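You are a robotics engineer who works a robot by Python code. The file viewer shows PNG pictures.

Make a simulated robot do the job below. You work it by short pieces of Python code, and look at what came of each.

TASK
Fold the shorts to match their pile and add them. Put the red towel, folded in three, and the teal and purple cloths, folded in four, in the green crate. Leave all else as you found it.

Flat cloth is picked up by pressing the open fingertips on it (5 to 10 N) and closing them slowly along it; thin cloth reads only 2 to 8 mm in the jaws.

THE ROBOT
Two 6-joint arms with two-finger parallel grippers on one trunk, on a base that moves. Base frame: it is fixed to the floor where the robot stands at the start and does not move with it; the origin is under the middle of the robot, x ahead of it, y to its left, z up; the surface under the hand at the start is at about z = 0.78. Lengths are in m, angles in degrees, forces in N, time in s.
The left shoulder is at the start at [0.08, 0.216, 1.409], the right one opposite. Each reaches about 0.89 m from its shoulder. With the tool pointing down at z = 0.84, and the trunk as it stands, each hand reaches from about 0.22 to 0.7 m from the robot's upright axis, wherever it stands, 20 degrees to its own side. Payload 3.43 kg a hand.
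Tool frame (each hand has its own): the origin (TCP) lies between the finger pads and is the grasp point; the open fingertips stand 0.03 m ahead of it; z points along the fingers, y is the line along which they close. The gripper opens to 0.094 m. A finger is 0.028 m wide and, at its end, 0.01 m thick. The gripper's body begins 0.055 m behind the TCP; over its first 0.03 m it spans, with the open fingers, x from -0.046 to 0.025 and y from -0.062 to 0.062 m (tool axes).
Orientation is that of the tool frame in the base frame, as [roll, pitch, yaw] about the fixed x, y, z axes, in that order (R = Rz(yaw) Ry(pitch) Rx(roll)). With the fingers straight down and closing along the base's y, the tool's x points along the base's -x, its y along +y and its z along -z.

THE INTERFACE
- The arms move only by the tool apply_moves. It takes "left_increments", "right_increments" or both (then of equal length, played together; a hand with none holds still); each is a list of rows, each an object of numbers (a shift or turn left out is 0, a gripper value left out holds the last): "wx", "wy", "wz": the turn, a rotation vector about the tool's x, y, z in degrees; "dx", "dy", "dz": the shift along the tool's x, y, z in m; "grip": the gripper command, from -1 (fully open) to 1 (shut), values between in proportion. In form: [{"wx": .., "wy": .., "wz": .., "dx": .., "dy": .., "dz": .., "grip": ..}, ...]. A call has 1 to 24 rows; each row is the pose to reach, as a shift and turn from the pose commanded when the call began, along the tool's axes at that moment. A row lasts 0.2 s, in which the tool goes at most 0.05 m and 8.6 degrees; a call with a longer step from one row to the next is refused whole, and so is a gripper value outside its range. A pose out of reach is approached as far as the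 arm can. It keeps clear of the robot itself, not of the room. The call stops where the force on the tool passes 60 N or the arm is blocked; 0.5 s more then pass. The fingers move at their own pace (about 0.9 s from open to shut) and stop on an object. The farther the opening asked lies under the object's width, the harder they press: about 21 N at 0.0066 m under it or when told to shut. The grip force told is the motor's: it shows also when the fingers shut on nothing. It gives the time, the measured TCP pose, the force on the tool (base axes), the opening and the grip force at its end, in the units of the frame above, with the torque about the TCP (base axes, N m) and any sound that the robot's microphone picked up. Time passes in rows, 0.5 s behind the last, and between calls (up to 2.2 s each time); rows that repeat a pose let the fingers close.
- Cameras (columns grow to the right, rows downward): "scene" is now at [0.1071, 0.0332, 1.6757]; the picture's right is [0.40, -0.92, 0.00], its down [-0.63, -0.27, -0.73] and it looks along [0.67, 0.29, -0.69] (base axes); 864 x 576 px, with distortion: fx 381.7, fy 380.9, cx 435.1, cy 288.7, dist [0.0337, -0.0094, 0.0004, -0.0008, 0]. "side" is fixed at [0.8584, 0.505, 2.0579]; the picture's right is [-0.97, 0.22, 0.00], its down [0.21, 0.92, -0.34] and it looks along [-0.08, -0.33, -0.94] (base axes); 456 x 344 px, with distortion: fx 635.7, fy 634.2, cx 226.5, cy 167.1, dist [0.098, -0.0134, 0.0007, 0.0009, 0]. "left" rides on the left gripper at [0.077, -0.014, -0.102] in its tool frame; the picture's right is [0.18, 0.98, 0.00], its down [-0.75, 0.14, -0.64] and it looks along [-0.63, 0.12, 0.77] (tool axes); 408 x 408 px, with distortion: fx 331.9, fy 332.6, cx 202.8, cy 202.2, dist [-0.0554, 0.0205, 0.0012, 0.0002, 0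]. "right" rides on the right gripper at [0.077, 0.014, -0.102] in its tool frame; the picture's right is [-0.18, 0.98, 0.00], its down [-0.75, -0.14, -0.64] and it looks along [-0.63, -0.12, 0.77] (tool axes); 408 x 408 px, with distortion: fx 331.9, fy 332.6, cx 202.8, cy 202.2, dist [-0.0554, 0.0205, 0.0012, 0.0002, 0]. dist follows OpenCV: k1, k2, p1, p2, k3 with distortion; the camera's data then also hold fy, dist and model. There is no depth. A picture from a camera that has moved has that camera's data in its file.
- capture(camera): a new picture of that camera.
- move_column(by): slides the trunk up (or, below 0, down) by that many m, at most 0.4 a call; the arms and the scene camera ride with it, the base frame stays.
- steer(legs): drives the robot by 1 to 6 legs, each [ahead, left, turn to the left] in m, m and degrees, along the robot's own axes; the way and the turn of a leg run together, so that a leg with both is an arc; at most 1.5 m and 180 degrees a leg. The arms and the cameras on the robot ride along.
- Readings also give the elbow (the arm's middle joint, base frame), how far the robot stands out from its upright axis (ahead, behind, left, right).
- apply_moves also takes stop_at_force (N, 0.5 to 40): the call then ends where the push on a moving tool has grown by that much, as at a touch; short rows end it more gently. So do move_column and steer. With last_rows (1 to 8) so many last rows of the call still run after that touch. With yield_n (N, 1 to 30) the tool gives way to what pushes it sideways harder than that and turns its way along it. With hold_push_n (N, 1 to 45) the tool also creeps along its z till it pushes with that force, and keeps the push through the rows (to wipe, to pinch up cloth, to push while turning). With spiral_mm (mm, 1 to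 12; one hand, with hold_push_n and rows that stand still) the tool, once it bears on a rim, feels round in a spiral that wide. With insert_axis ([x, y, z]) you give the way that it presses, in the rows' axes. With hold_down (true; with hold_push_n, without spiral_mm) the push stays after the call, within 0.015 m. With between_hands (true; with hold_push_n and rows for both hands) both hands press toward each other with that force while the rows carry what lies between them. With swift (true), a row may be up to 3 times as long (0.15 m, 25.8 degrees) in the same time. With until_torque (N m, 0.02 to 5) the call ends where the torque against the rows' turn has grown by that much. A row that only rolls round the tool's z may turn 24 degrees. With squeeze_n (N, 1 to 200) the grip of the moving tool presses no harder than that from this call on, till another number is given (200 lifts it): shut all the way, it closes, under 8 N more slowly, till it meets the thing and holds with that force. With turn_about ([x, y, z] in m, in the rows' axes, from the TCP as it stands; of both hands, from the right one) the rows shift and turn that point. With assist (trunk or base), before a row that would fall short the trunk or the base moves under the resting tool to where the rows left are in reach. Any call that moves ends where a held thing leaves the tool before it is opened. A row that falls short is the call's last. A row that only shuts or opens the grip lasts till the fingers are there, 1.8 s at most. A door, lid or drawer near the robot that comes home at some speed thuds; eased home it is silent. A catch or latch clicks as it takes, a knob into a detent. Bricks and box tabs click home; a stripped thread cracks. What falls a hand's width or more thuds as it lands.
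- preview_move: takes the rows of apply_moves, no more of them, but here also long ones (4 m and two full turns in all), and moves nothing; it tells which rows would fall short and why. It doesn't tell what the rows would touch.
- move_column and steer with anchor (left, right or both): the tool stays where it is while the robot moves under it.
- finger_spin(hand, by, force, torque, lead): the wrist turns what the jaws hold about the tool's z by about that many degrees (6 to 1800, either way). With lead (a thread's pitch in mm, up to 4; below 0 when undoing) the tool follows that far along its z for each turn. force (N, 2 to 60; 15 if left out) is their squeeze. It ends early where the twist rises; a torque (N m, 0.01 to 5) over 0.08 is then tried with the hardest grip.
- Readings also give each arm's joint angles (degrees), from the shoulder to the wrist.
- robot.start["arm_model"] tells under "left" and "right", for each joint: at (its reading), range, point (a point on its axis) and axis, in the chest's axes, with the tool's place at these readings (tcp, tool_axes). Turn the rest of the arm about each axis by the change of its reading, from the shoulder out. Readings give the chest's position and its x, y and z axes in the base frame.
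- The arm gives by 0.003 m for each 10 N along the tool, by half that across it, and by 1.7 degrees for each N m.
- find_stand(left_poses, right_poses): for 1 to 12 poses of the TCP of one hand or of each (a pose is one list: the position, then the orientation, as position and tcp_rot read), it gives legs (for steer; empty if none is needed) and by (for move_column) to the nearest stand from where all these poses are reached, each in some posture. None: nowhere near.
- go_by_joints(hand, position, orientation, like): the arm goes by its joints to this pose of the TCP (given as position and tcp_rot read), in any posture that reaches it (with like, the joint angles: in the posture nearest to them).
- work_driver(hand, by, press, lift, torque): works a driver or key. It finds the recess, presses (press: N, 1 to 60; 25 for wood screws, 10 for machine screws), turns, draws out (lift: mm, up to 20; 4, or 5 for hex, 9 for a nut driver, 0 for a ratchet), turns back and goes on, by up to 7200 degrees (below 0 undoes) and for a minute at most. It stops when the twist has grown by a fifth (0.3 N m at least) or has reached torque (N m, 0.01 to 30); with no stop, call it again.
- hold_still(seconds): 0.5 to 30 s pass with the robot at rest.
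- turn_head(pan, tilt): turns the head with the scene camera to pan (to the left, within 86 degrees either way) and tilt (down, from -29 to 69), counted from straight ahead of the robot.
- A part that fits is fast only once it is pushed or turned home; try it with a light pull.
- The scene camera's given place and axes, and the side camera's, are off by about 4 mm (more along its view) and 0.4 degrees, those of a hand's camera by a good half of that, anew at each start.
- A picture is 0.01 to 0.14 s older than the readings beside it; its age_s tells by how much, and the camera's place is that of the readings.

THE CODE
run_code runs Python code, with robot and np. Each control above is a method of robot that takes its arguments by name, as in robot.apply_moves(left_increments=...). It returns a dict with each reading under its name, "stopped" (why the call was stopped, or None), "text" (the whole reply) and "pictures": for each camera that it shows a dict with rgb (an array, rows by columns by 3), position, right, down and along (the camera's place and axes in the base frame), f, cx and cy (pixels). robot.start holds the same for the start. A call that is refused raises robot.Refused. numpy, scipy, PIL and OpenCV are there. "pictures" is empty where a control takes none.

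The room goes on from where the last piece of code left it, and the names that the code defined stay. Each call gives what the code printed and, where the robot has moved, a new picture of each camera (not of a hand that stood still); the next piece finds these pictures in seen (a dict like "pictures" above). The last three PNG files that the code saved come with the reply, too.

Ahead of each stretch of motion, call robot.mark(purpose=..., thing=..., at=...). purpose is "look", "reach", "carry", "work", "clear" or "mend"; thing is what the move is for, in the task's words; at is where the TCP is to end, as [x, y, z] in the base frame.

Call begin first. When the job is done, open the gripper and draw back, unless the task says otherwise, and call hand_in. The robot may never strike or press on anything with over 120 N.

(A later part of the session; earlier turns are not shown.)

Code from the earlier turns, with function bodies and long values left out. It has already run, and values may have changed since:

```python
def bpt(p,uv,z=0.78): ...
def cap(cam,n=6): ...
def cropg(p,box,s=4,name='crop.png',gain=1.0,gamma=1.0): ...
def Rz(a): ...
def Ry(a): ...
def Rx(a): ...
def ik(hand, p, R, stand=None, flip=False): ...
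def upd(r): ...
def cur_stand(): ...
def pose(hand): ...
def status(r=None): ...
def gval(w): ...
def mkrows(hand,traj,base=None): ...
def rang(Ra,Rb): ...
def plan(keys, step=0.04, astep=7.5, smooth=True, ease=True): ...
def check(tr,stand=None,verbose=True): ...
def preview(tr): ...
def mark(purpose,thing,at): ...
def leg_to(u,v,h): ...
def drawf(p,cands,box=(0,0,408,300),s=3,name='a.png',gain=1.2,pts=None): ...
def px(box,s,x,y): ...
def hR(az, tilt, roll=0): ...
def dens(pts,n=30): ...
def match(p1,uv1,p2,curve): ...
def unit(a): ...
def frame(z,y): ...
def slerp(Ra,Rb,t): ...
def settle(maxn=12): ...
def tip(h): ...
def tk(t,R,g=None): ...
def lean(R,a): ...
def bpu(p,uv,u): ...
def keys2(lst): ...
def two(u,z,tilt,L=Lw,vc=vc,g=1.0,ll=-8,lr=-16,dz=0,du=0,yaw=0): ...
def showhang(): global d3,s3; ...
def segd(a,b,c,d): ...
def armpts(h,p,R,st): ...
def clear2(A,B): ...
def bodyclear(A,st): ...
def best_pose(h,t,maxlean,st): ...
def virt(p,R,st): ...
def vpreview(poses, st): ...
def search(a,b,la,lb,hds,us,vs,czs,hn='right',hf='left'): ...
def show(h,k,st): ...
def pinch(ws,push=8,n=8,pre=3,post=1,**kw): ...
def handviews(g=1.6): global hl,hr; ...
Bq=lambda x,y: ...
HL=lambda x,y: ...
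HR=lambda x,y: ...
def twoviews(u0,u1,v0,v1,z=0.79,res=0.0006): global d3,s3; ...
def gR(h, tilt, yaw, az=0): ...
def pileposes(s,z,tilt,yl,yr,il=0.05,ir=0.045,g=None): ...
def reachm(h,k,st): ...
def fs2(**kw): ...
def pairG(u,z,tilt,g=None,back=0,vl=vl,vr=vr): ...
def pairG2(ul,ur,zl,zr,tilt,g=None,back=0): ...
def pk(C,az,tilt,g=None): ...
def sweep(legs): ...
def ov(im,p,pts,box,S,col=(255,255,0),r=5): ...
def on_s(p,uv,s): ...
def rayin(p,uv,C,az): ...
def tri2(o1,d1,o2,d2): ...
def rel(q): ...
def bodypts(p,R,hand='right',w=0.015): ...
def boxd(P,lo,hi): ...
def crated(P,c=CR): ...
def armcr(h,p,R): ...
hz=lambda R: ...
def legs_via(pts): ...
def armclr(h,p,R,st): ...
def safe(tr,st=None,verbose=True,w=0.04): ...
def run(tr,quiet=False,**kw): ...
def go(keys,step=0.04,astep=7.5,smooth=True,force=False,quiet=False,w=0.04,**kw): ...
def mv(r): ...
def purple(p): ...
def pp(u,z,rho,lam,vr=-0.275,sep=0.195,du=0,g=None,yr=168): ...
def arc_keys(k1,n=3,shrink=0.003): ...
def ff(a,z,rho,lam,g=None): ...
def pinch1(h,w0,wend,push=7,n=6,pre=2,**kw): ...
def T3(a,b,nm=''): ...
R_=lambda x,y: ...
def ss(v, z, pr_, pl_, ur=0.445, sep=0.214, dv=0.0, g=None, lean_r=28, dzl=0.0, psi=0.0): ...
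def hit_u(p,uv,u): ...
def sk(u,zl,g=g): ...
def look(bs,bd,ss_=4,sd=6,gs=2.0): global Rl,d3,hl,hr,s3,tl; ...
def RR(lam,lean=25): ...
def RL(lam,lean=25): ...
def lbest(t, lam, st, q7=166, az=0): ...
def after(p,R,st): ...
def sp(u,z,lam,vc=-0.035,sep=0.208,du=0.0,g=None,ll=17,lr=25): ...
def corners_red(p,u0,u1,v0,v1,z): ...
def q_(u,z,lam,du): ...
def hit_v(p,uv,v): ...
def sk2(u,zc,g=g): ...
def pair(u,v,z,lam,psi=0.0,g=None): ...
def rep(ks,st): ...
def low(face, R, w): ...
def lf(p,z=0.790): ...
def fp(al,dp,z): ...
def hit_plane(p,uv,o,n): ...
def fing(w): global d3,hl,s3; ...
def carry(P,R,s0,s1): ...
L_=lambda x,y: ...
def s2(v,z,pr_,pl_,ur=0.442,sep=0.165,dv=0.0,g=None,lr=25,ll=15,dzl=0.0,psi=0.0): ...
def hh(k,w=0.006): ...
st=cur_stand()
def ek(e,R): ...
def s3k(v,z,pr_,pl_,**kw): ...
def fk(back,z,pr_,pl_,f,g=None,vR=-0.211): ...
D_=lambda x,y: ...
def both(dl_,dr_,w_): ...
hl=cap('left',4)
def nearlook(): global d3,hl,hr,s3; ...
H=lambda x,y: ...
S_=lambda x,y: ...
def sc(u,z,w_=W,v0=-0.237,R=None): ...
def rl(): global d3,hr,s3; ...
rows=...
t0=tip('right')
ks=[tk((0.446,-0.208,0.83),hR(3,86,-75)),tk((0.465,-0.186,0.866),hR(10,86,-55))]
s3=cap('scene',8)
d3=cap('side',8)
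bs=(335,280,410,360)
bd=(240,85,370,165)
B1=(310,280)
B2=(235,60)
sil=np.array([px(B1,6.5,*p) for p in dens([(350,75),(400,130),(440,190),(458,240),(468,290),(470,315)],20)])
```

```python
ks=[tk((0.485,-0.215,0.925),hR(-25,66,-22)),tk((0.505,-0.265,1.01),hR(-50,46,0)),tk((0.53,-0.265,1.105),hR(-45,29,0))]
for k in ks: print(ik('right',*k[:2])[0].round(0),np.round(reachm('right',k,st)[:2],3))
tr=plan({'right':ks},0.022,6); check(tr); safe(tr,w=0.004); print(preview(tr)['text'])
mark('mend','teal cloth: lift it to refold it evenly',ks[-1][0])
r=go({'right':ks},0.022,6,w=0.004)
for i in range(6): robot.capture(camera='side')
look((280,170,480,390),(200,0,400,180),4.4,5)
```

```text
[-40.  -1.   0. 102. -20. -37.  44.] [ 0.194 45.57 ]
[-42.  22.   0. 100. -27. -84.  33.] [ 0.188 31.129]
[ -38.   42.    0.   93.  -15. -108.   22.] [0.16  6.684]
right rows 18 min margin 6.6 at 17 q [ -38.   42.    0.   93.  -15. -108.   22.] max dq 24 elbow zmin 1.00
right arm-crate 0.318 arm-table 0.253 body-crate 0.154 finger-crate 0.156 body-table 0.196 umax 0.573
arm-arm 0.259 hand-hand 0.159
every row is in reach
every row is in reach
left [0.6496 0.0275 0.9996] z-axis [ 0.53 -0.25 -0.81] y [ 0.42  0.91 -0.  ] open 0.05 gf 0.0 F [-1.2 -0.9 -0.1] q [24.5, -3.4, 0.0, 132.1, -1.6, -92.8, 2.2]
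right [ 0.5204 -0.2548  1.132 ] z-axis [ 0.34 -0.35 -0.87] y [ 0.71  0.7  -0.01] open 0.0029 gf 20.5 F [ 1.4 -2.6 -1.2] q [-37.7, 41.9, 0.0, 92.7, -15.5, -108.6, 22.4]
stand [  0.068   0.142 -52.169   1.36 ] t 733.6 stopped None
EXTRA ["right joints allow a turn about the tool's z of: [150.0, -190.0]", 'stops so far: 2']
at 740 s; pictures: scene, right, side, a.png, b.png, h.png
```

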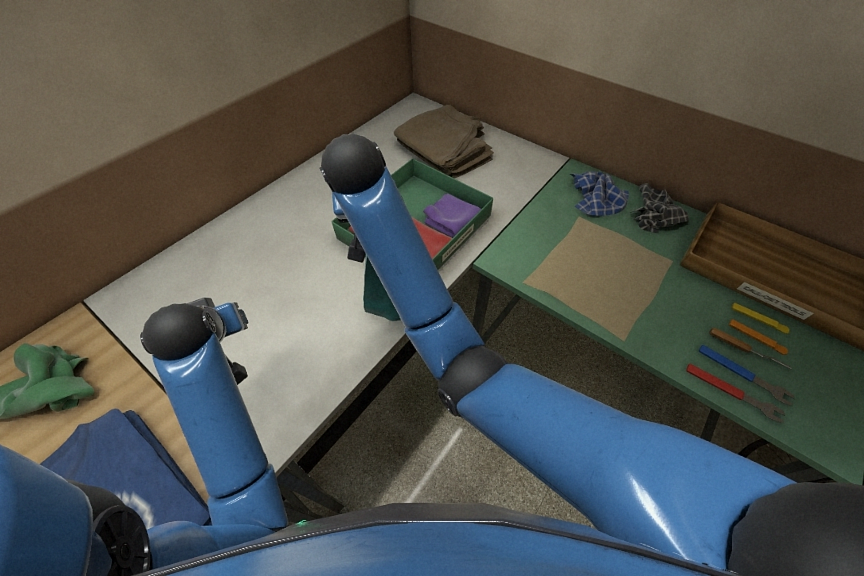

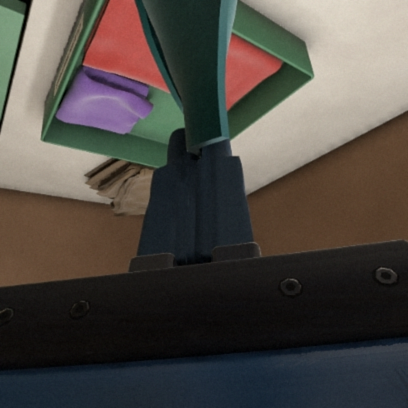

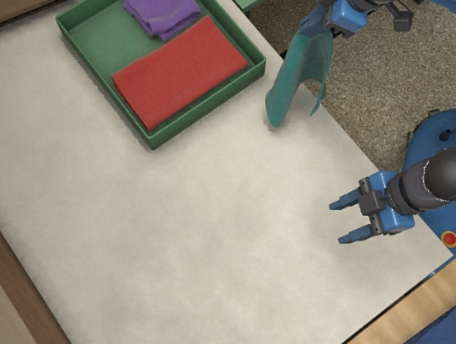

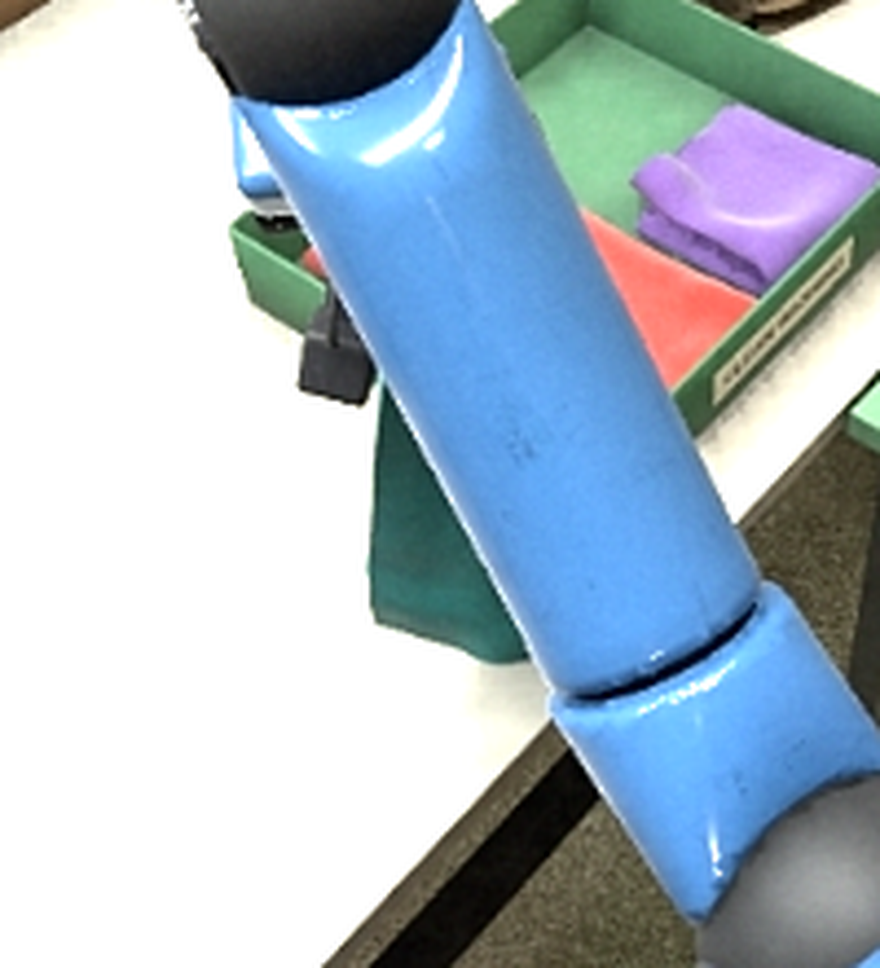

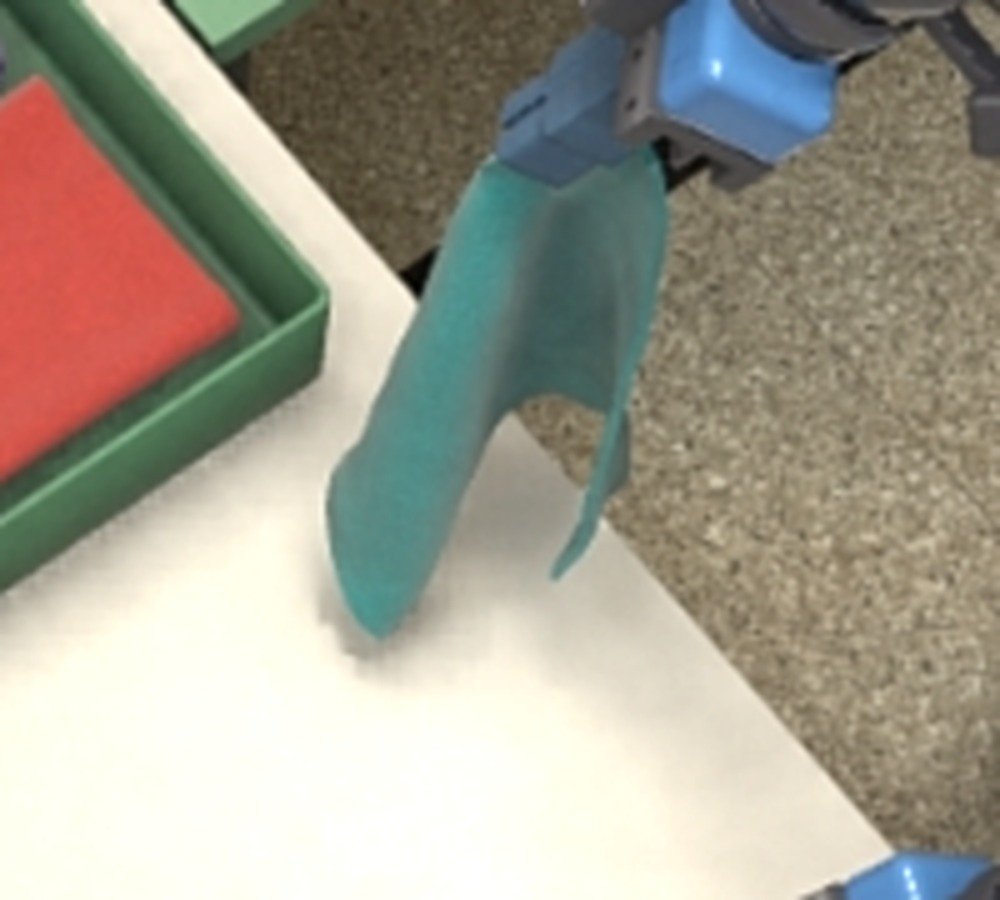

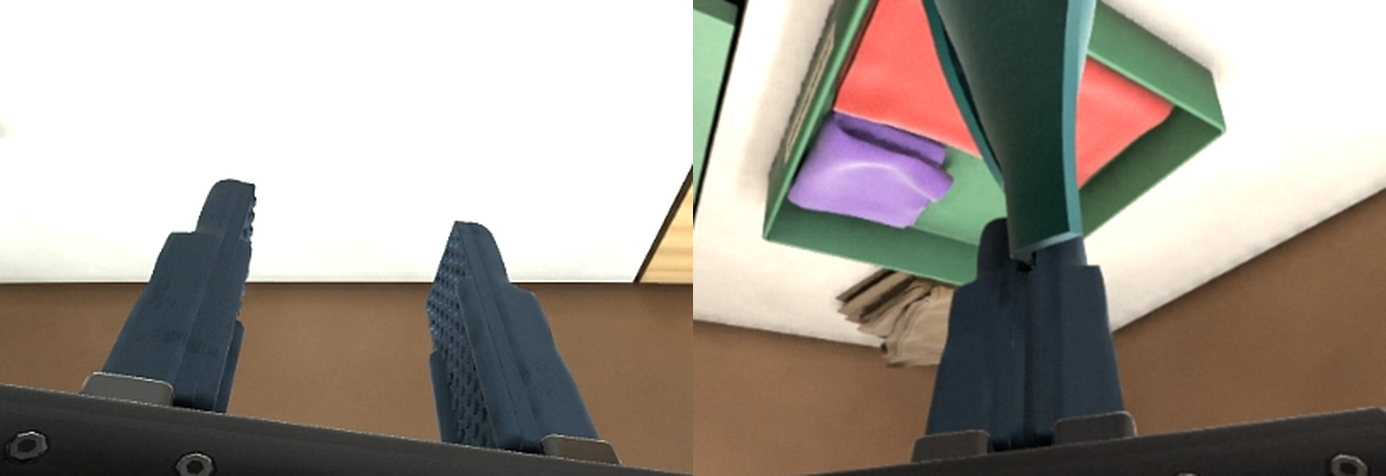

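```python
def s4(v,z,pr_,pl_,ur=0.425,sep=0.21,dv=0.0,g=None,lr=20,ll=0,dzl=0.0,psi=0.0):
    Mz=Rz(psi); Rr_=Mz@Rx(-pr_)@hR(0,lr,180); Rl_=Mz@Rx(-pl_)@hR(180,ll,0)
    t=np.array([ur,v,z]); return (tk(t+Mz@np.array([sep,dv,dzl]),Rl_,g),tk(t,Rr_,g))
seq=[(-0.285,1.005,30,36),(-0.25,0.975,26,33),(-0.185,0.95,24,30),(-0.14,0.915,22,28),(-0.10,0.875,20,28),(-0.16,0.875,10,18),(-0.2,0.84,0,10),(-0.24,0.795,-8,5)]
for lr in (10,25):
    print(lr); ks=[s4(*a,lr=lr) for a in seq]; rep(ks,st); print(round(hh(ks[3]),3))
D_=lambda x,y:(d3,px((200,0),5,x,y))
for z in (0.87,0.89,0.91): print(bpt(*D_(555,578),z).round(3))
print(bpt(*D_(380,638),0.80).round(3),bpt(*D_(330,490),0.88).round(3),bpt(*D_(665,200),1.12).round(3))
cropg(d3,(250,10,350,140),8,'b.png',1.8); cropg(s3,(340,235,430,335),10,'a.png',3)
```

```text
10
[ 0.16 21.73  0.37] [0.2  8.73 0.25] aa 0.207 [   6.   29.    0.   92.   24.  -93. -127.] [ -37.   23.    0.  104.  -27. -106.  150.] 0.41
[ 0.16 20.26  0.36] [0.2  8.85 0.23] aa 0.203 [   8.   25.    0.   94.   23.  -95. -129.] [ -40.   21.    0.  103.  -24. -106.  155.] 0.4
[ 0.19 16.2   0.34] [0.2  8.23 0.21] aa 0.189 [  13.   19.    0.  101.   23.  -99. -133.] [ -47.   18.    0.  103.  -24. -107.  163.] 0.43
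[ 0.2  16.74  0.32] [0.19 1.95 0.2 ] aa 0.173 [  17.   14.    0.  102.   23.  -98. -138.] [ -52.   16.    0.  100.  -22. -104.  170.] 0.43
[ 0.19 20.26  0.3 ] [ 0.17 -4.88  0.19] aa 0.161 [  22.    9.    0.  101.   24.  -95. -145.] [ -56.   15.    0.   95.  -21. -100.  177.] 0.44
[ 0.15 17.72  0.33] [0.17 3.91 0.22] aa 0.190 [  11.   18.    0.   91.   14.  -97. -136.] [ -43.   16.    0.   96.   -8. -100.  168.] 0.37
[ 0.1  21.85  0.36] [ 0.14 10.09  0.24] aa 0.208 [   5.   26.    0.   75.    7.  -93. -132.] [-34.  18.   0.  87.   3. -95. 162.] 0.3
[ 0.04 32.65  0.39] [ 0.09 17.69  0.27] aa 0.215 [   1.   35.    0.   51.    3.  -82. -129.] [-26.  22.   0.  72.  12. -89. 154.] 0.23
0.088
25
[ 0.16 21.73  0.37] [ 0.25 21.27  0.24] aa 0.223 [   6.   29.    0.   92.   24.  -93. -127.] [-34.  15.   0. 114. -17. -94. 148.] 0.41
[ 0.16 20.26  0.36] [ 0.24 18.59  0.23] aa 0.223 [   8.   25.    0.   94.   23.  -95. -129.] [-37.  12.   0. 113. -16. -93. 153.] 0.4
[ 0.19 16.2   0.34] [0.24 9.99 0.21] aa 0.220 [  13.   19.    0.  101.   23.  -99. -133.] [-45.   9.   0. 113. -18. -92. 162.] 0.43
[ 0.2  16.74  0.32] [0.23 2.61 0.2 ] aa 0.205 [  17.   14.    0.  102.   23.  -98. -138.] [-51.   7.   0. 110. -19. -89. 169.] 0.43
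[ 0.19 20.26  0.3 ] [ 0.21 -4.67  0.19] aa 0.191 [  22.    9.    0.  101.   24.  -95. -145.] [-56.   5.   0. 105. -20. -85. 177.] 0.44
[ 0.15 17.72  0.33] [0.21 5.44 0.21] aa 0.221 [  11.   18.    0.   91.   14.  -97. -136.] [-42.   6.   0. 105.  -4. -85. 167.] 0.37
[ 0.1  21.85  0.36] [ 0.17 12.78  0.23] aa 0.223 [   5.   26.    0.   75.    7.  -93. -132.] [-31.   9.   0.  96.   9. -81. 159.] 0.3
[ 0.04 32.65  0.39] [ 0.12 21.42  0.25] aa 0.223 [   1.   35.    0.   51.    3.  -82. -129.] [-22.  13.   0.  82.  19. -77. 151.] 0.23
0.123
[ 0.533 -0.207  0.87 ]
[ 0.54  -0.201  0.89 ]
[ 0.548 -0.195  0.91 ]
[ 0.584 -0.248  0.8  ] [ 0.586 -0.289  0.88 ] [ 0.513 -0.223  1.12 ]
at 740 s; pictures: b.png, a.png
```

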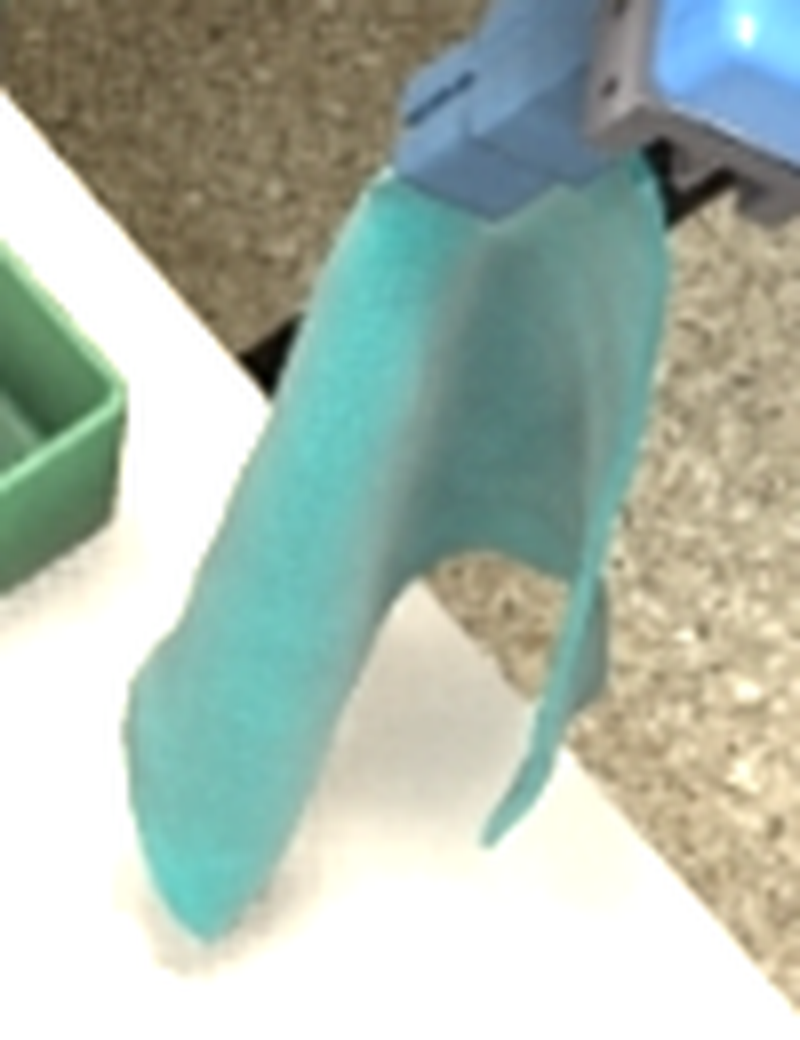

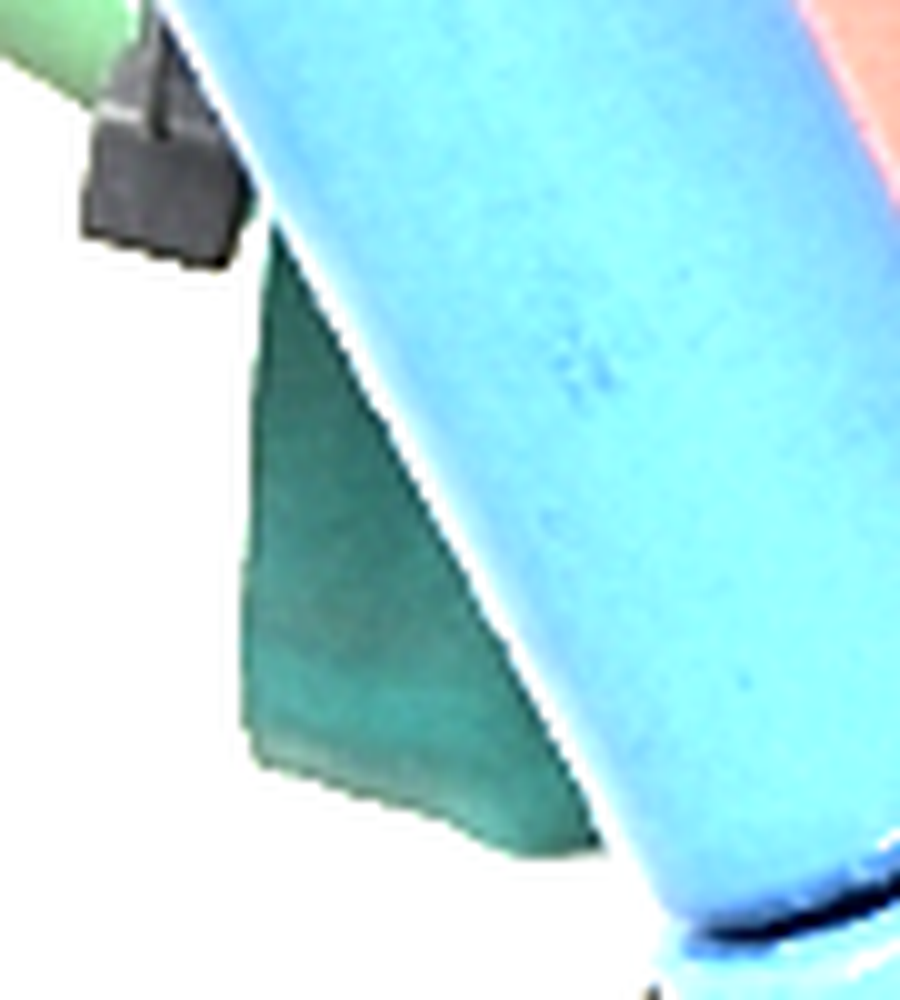

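```python
kl=[tk((0.64,-0.02,0.96),hR(-70,62,0),gval(0.04)),tk((0.575,-0.06,0.945),hR(-118,90,0),gval(0.04))]
kr=[tk((0.525,-0.245,1.125),hR(-40,35,0)),tk((0.52,-0.225,1.14),hR(-33,42,0))]
rep(list(zip(kl,kr)),st)
for az in (-110,-125,-140):
    k=tk((0.51,-0.18,0.945),hR(az,92,0)); print(az,ik('left',*k[:2])[0].round(0),np.round(reachm('left',k,st)[:2],3),np.round(armclr('left',*k[:2],st),3))
tr=plan({'left':kl,'right':kr},0.03,7); check(tr); safe(tr); print(preview(tr)['text'])
```

```text
[ 0.28 27.11  0.21] [0.19 7.88 0.28] aa 0.319 [ 45. -10.   0. 120.  53. -77. -59.] [ -40.   38.    0.  101.  -16. -107.   18.] 0.47
[0.1  6.32 0.31] [ 0.23 11.67  0.26] aa 0.295 [  43.    9.    0.   77.   88. -109.  -95.] [ -41.   34.    0.  110.  -15. -103.   13.] 0.48
-110 [ 23.  -0.   0.  86.  93. -81. -95.] [ 0.134 34.266] [0.411 0.157]
-125 [ 23.  10.   0.  74.  91. -96. -96.] [ 0.093 18.974] [0.384 0.157]
-140 [  21.   21.    0.   58.   88. -109. -101.] [0.05  5.871] [0.343 0.157]
left rows 16 min margin 6.2 at 15 q [  43.    8.    0.   77.   88. -109.  -95.] max dq 9 elbow zmin 1.00
right rows 16 min margin 6.5 at 0 q [ -38.   41.    0.   93.  -16. -109.   22.] max dq 1 elbow zmin 1.08
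left arm-crate 0.517 arm-table 0.165 body-crate 0.354 finger-crate 0.299 body-table 0.068 umax 0.695
right arm-crate 0.462 arm-table 0.416 body-crate 0.347 finger-crate 0.270 body-table 0.377 umax 0.573
arm-arm 0.295 hand-hand 0.183
every row is in reach
every row is in reach
at 740 s; pictures: scene, side
```

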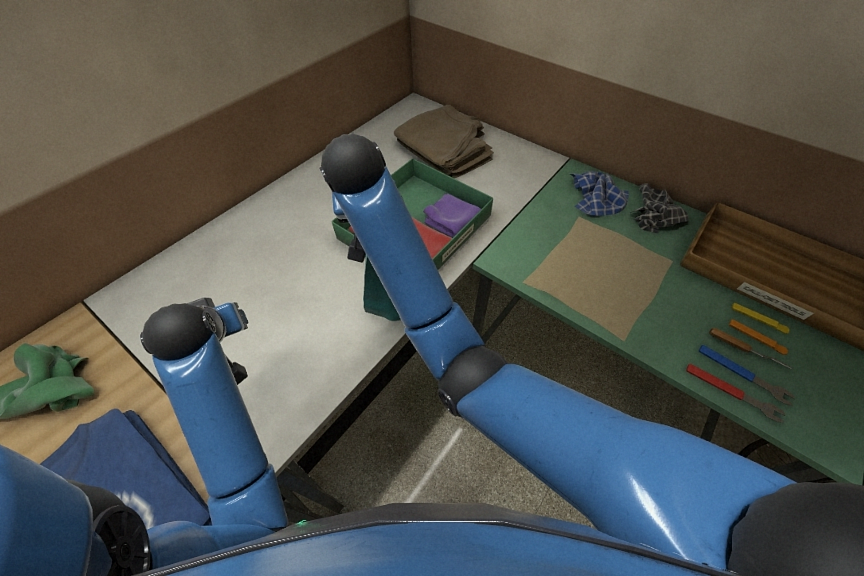

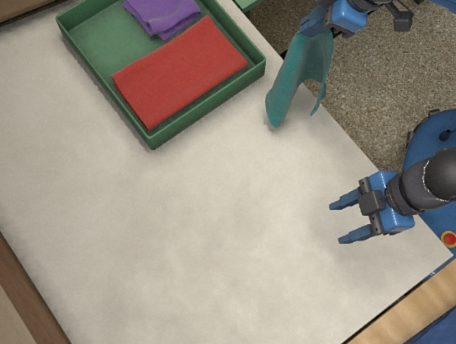

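```python
kl=[tk((0.635,-0.025,0.955),hR(-70,62,0),gval(0.04)),tk((0.555,-0.085,0.93),hR(-118,90,0),gval(0.04))]
mark('reach','teal cloth: the neighbour corner',kl[-1][0])
r=go({'left':kl,'right':kr},0.03,7)
for i in range(6): robot.capture(camera='side')
look((300,190,460,370),(230,0,400,190),5.4,5); cropg(hl,(0,0,408,280),2.6,'h.png',2.0)
```

```text
left [ 0.5684 -0.0583  0.93  ] z-axis [-0.47 -0.88 -0.  ] y [ 0.88 -0.47 -0.  ] open 0.04 gf 0.1 F [-2.4 -3.1 -0.4] q [38.9, 6.3, 0.0, 77.0, 88.2, -104.6, -96.9]
right [ 0.5032 -0.2143  1.162 ] z-axis [ 0.56 -0.36 -0.74] y [0.54 0.84 0.  ] open 0.0029 gf 21.7 F [ 1.2 -1.8 -1.9] q [-41.0, 33.9, 0.0, 109.9, -14.6, -103.6, 13.1]
stand [  0.068   0.142 -52.162   1.36 ] t 743.3 stopped None
EXTRA ["left joints allow a turn about the tool's z of: [70.0, -270.0]", "right joints allow a turn about the tool's z of: [160.0, -180.0]", 'stops so far: 2']
at 744 s; pictures: scene, right, left, side, a.png, b.png, h.png
```

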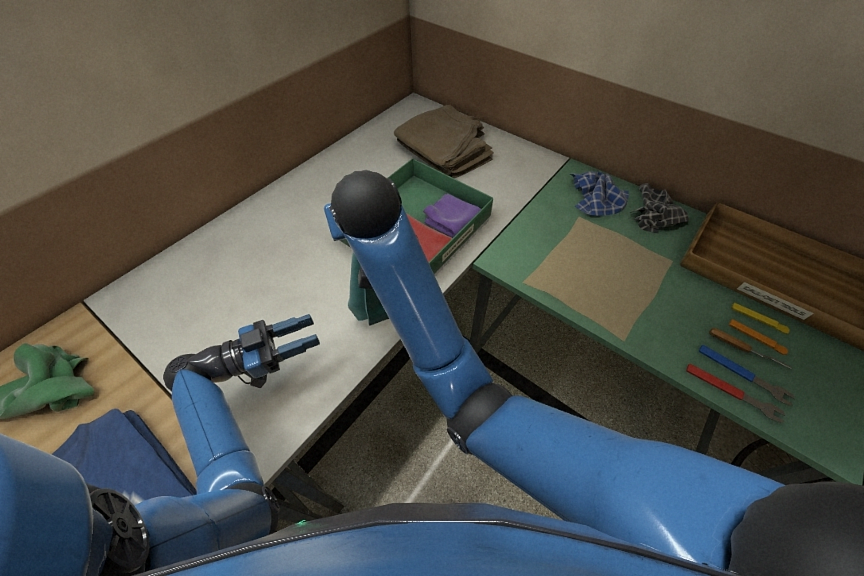

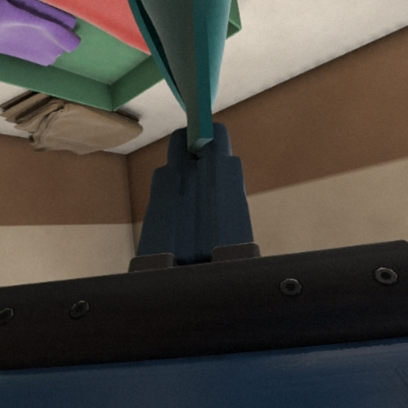

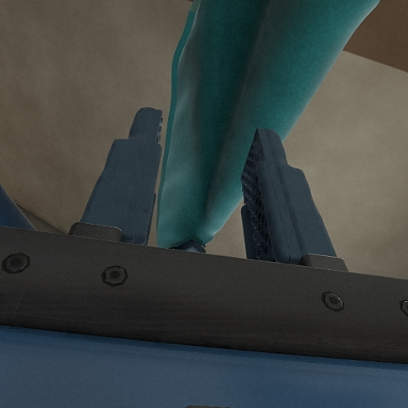

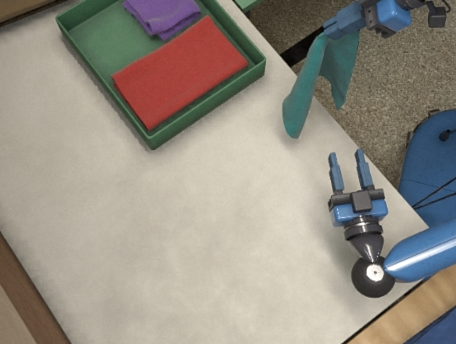

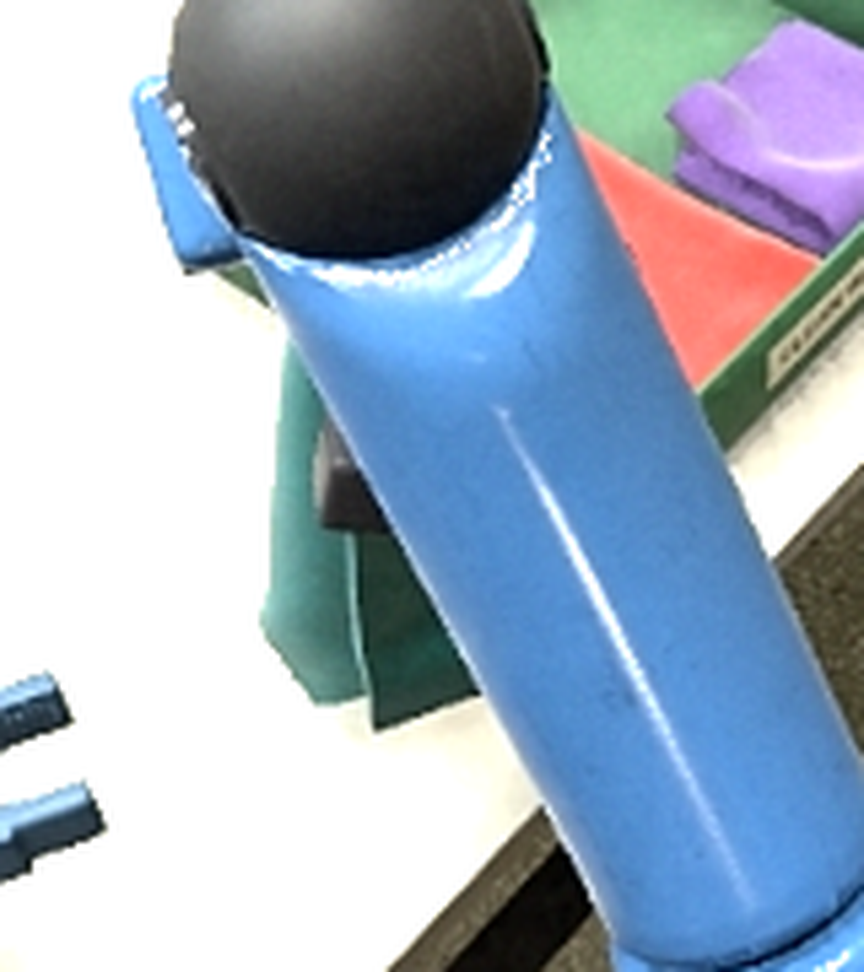

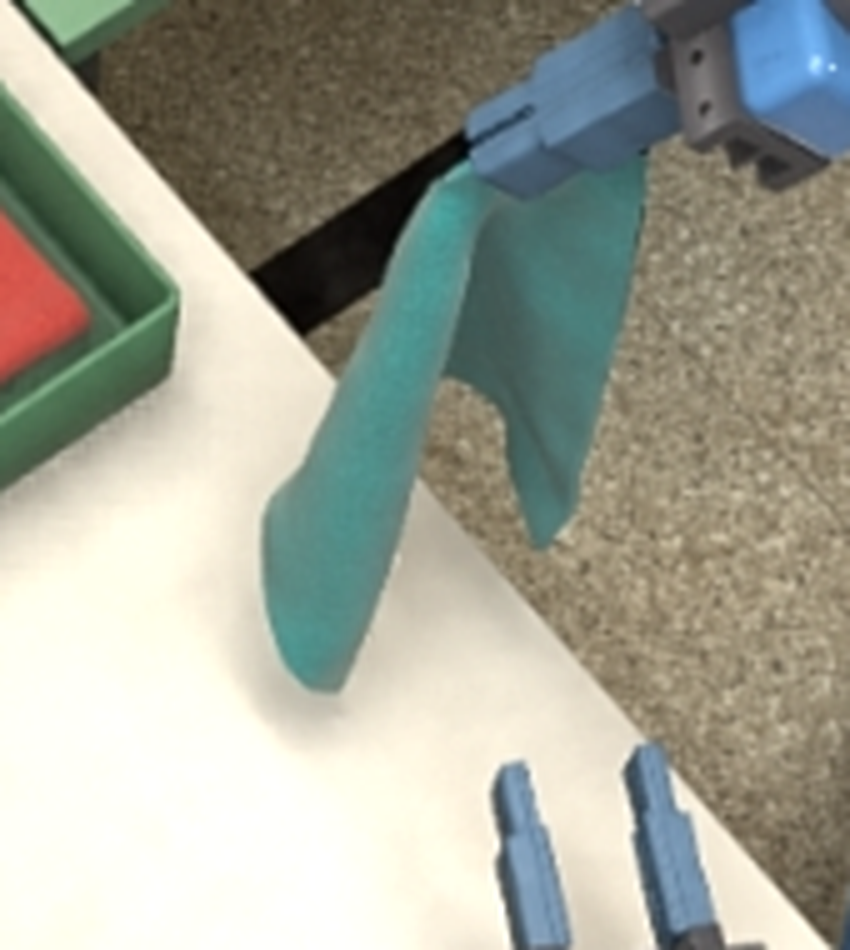

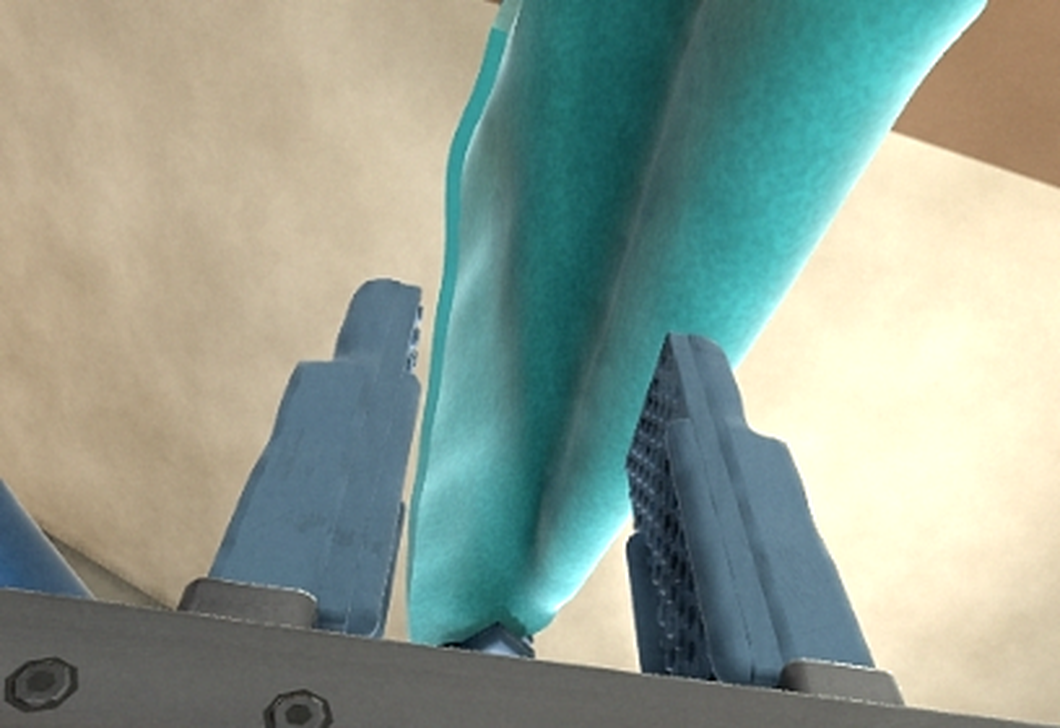

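```python
Rl=pose('left')[1]; tl=tip('left')
D_=lambda x,y:(d3,px((230,0),5,x,y)); S_=lambda x,y:(s3,px((300,190),5.4,x,y)); L_=lambda x,y:(hl,px((0,0),2.6,x,y))
C=T3(L_(497,28),S_(375,730),'corner hand-scene'); T3(L_(497,28),D_(543,548),'hand-side'); T3(S_(375,730),D_(543,548),'scene-side')
top=np.array([px((300,190),5.4,*p) for p in dens([(375,730),(368,680),(356,620),(352,540)],20)])
for p in [(482,85),(458,155),(450,250),(440,340)]: print(match(hl,px((0,0),2.6,*p),s3,top))
bot=np.array([px((230,0),5,*p) for p in dens([(543,548),(515,490),(503,415),(445,377)],20)])
for p in [(420,715),(478,697)]: print(match(s3,px((300,190),5.4,*p),d3,bot))
Rr=pose('right')[1]; trr=tip('right')
hr=cap('right',4); cropg(hr,(120,0,300,200),4.5,'h.png',2.2)
print('right tip',trr)
```

```text
corner hand-scene [ 0.4918 -0.1712  0.8939] 0.0001 in left tip frame [ 0.0359 -0.0148  0.1057]
hand-side [ 0.489  -0.1775  0.8949] 0.0008 in left tip frame [ 0.0349 -0.0144  0.1126]
scene-side [ 0.4907 -0.1738  0.8967] 0.0066 in left tip frame [ 0.0331 -0.0146  0.1085]
[([0.49, -0.171, 0.907], np.float64(0.0007))]
[([0.486, -0.17, 0.926], np.float64(0.0006))]
[([0.487, -0.172, 0.953], np.float64(0.0008))]
[([0.487, -0.174, 0.983], np.float64(0.0006))]
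[([0.485, -0.189, 0.89], np.float64(0.0003))]
[([0.475, -0.211, 0.883], np.float64(0.0011))]
right tip [ 0.52001446 -0.22513913  1.13967079]
at 744 s; pictures: h.png
```

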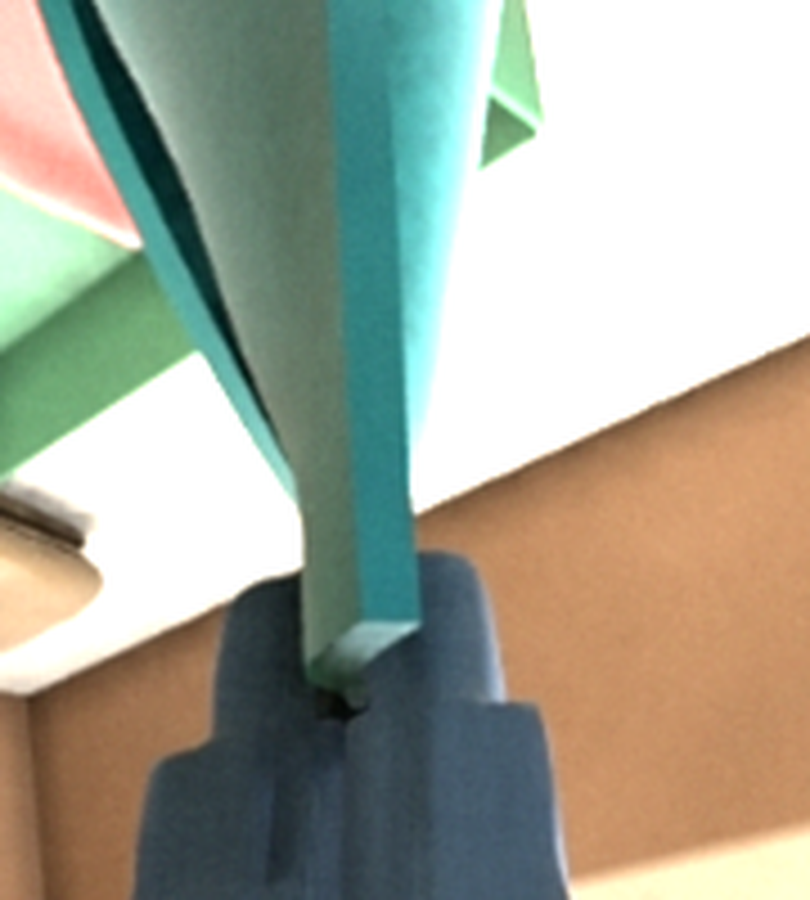

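```python
Rg=hR(-115,91,0); tg=np.array([0.4775,-0.192,0.919])
ks=[tk(tg-Rg[:,2]*0.06,Rg,gval(0.04)),tk(tg,Rg,gval(0.04))]
tr=plan({'left':ks},0.02,5); check(tr); safe(tr)
r=go({'left':ks},0.02,5)
s3=cap('scene',6); hl=cap('left',4); d3=cap('side',5)
cropg(s3,(320,250,430,360),8,'a.png',2.4); cropg(hl,(50,0,358,260),3,'h.png',2.0); cropg(d3,(270,30,380,170),6.5,'b.png',1.5)
```

```text
left rows 7 min margin 12.3 at 0 q [  38.    5.    0.   78.   88. -103.  -97.] max dq 4 elbow zmin 1.00
left arm-crate 0.387 arm-table 0.134 body-crate 0.224 finger-crate 0.167 body-table 0.038 umax 0.664
arm-arm 0.249 hand-hand 0.180
left [ 0.4902 -0.1651  0.9185] z-axis [-0.42 -0.91  0.02] y [ 0.91 -0.42 -0.  ] open 0.04 gf 0.1 F [-1.5  0.4 -0.4] q [18.8, 0.3, 0.0, 81.4, 92.1, -82.0, -98.3]
right [ 0.503  -0.2143  1.1621] z-axis [ 0.56 -0.36 -0.74] y [0.54 0.84 0.  ] open 0.0029 gf 20.9 F [ 1.2 -1.7 -1.7] q [-41.0, 34.0, 0.0, 109.9, -14.6, -103.6, 13.1]
stand [  0.067   0.142 -52.162   1.36 ] t 745.9 stopped None
EXTRA ["left joints allow a turn about the tool's z of: [70.0, -270.0]", 'stops so far: 2']
at 746 s; pictures: scene, left, side, a.png, h.png, b.png
```

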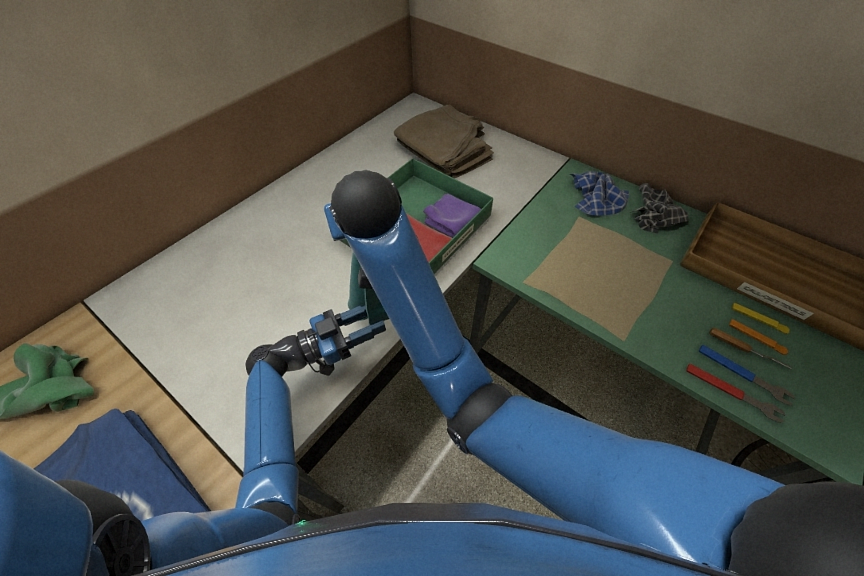

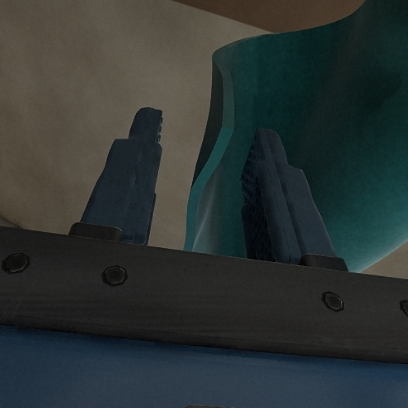

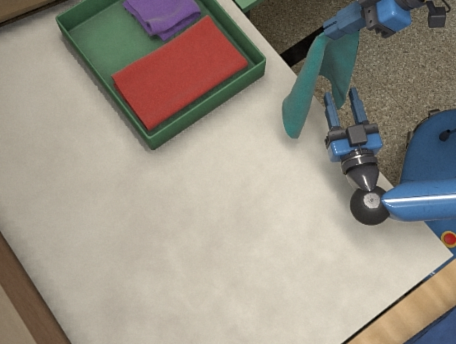

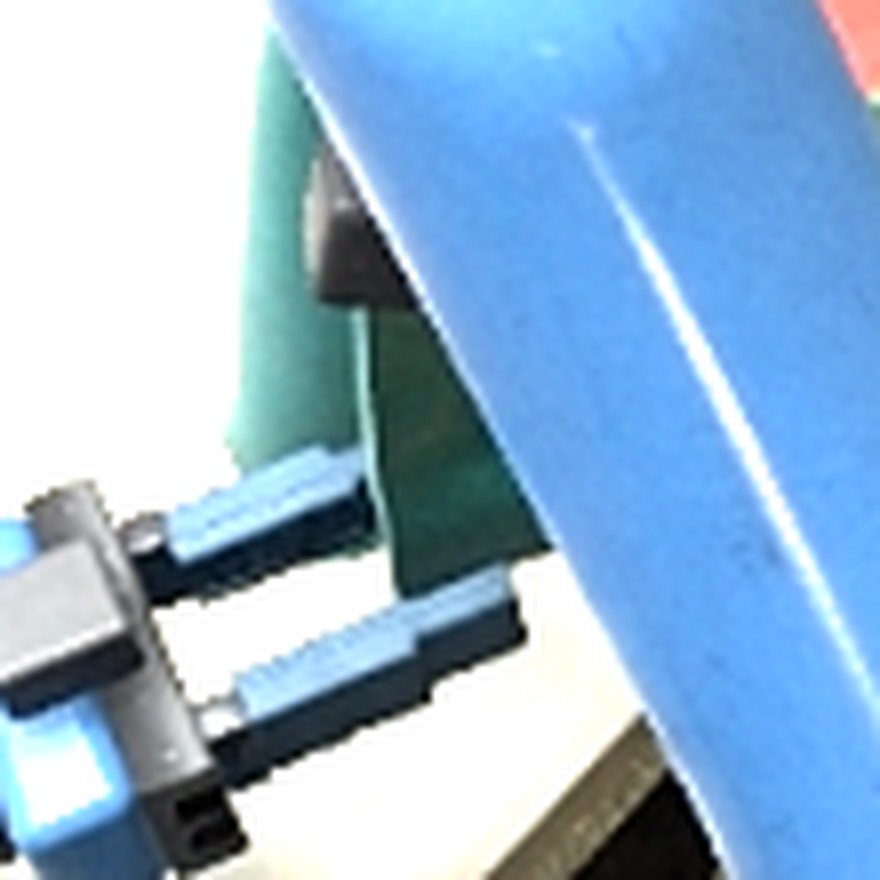

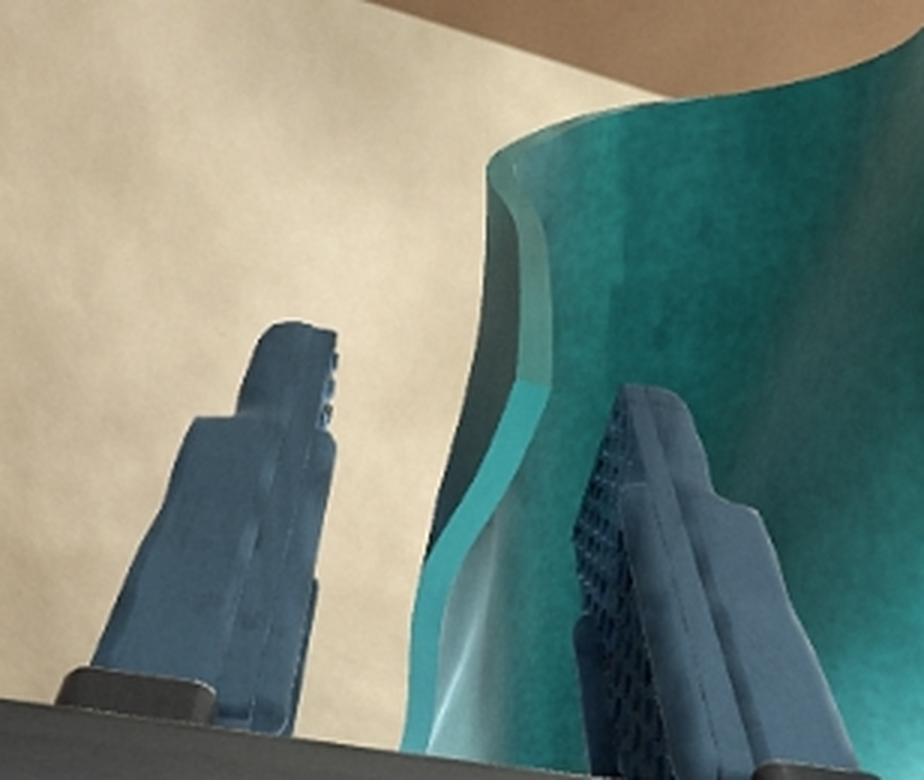

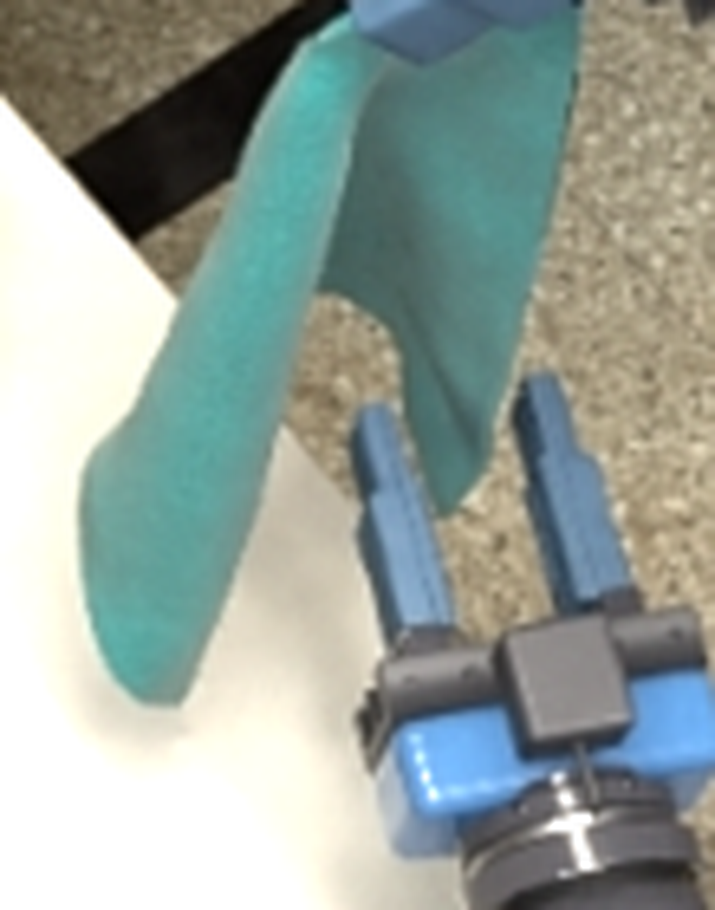

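```python
r=mv(robot.apply_moves(left_increments=[dict(grip=1.0)])); status(r)
hl=cap('left',3); cropg(hl,(50,0,358,260),2.5,'h.png',2.0)
Rl=pose('left')[1]; Rr=pose('right')[1]; tl=tip('left'); trr=tip('right')
KR=np.array([0.02,0,-0.036]); KL=np.array([0,0,-0.023])
eK0=trr+Rr@KR; eL0=tl+Rl@KL; print(eK0,eL0,np.linalg.norm(eK0-eL0))
def s5(v,z,pr_,pl_,uK=0.41,sep=0.22,dv=0.0,g=None,lr=33,ll=0,dzl=0.0,psi=0.0,yr=0.0):
    # v,z: where the left fingertip line runs; both hands hold the top edge level
    Mz=Rz(psi); Rr_=Mz@Rz(yr)@Rx(-pr_)@hR(0,lr,180); Rl_=Mz@Rx(-pl_)@hR(180,ll,0)
    e=np.array([uK,v,z]); tL=e+Mz@np.array([sep,dv,dzl])
    K=e+Mz@Rx(-pr_)@np.array([0,0,0.023]); 
    return (tk(tL,Rl_,g),tk(K-Rr_@KR,Rr_,g))
k3=s5(-0.27,1.06,24,30)
eK1=k3[1][0]+k3[1][1]@(KR+[0,0,0.03]); eL1=k3[0][0]+k3[0][1]@(KL+[0,0,0.03]); print(eK1,eL1,np.linalg.norm(eK1-eL1))
ks=[]
for f,zK,el,az_,L in [(0.33,1.15,-62,45,0.215),(0.66,1.13,-30,20,0.213)]:
    K=eK0+(eK1-eK0)*f; K[2]=zK
    d=np.array([np.cos(np.radians(el))*np.cos(np.radians(az_)),np.cos(np.radians(el))*np.sin(np.radians(az_)),np.sin(np.radians(el))])*L
    RL_=slerp(Rl,k3[0][1],f); RR_=slerp(Rr,k3[1][1],f)
    ks.append((tk(K+d-RL_@KL,RL_),tk(K-RR_@KR,RR_)))
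ks.append(k3); rep(ks,st)
tr=plan(keys2(ks),0.03,7); check(tr); safe(tr,w=0.006)
print([round(float(np.linalg.norm(a[0]+a[1]@(KL+[0,0,0.03])-b[0]-b[1]@(KR+[0,0,0.03]))),3) for a,b in zip(tr['left'],tr['right'])])
print(preview(tr)['text'])
```

```text
left [ 0.4904 -0.1653  0.9179] z-axis [-0.42 -0.91  0.02] y [ 0.91 -0.42 -0.  ] open 0.0067 gf 20.3 F [-1.8 -0.1  0. ] q [18.8, 0.4, 0.0, 81.2, 92.1, -82.0, -98.4]
right [ 0.503  -0.2143  1.162 ] z-axis [ 0.56 -0.36 -0.74] y [0.54 0.84 0.  ] open 0.0029 gf 21.0 F [ 1.2 -1.8 -1.7] q [-41.0, 34.0, 0.0, 109.9, -14.6, -103.6, 13.1]
stand [  0.067   0.142 -52.167   1.36 ] t 746.8 stopped None
EXTRA ['left_mean force: [-1.56, -0.81, -0.06]', 'right_mean force: [1.73, -1.2, -1.75]', "left joints allow a turn about the tool's z of: [70.0, -270.0]", 'stops so far: 2']
[ 0.48711192 -0.20400001  1.15310919] [ 0.4874751  -0.17160744  0.91800687] 0.23732364510540493
[ 0.41       -0.26064506  1.08101155] [ 0.63       -0.2585      1.07991858] 0.2200131719572725
[ 0.17 19.48  0.29] [0.26 9.29 0.27] aa 0.226 [  23.    7.    0.   96.   70.  -96. -100.] [ -36.   30.    0.  116.  -12. -106.   56.] 0.42
[0.18 9.33 0.36] [ 0.28 10.38  0.26] aa 0.225 [  19.   22.    0.   98.   49. -106. -109.] [ -32.   24.    0.  121.   -9. -105.  100.] 0.46
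[0.17 8.09 0.4 ] [ 0.29 18.06  0.24] aa 0.235 [   5.   35.    0.   96.   21. -107. -123.] [-29.  14.   0. 123.  -6. -97. 147.] 0.45
left rows 20 min margin 7.1 at 16 q [  12.   30.    0.   99.   32. -108. -117.] max dq 5 elbow zmin 1.00
right rows 20 min margin 9.0 at 7 q [ -35.   29.    0.  117.  -11. -106.   65.] max dq 7 elbow zmin 1.02
left arm-crate 0.391 arm-table 0.144 body-crate 0.227 finger-crate 0.179 body-table 0.044 umax 0.741
right arm-crate 0.472 arm-table 0.416 body-crate 0.322 finger-crate 0.238 body-table 0.406 umax 0.532
arm-arm 0.221 hand-hand 0.151
[0.235, 0.232, 0.228, 0.224, 0.22, 0.217, 0.214, 0.212, 0.21, 0.21, 0.211, 0.213, 0.213, 0.212, 0.212, 0.212, 0.213, 0.215, 0.218, 0.22]
every row is in reach
every row is in reach
at 747 s; pictures: scene, left, side, h.png
```

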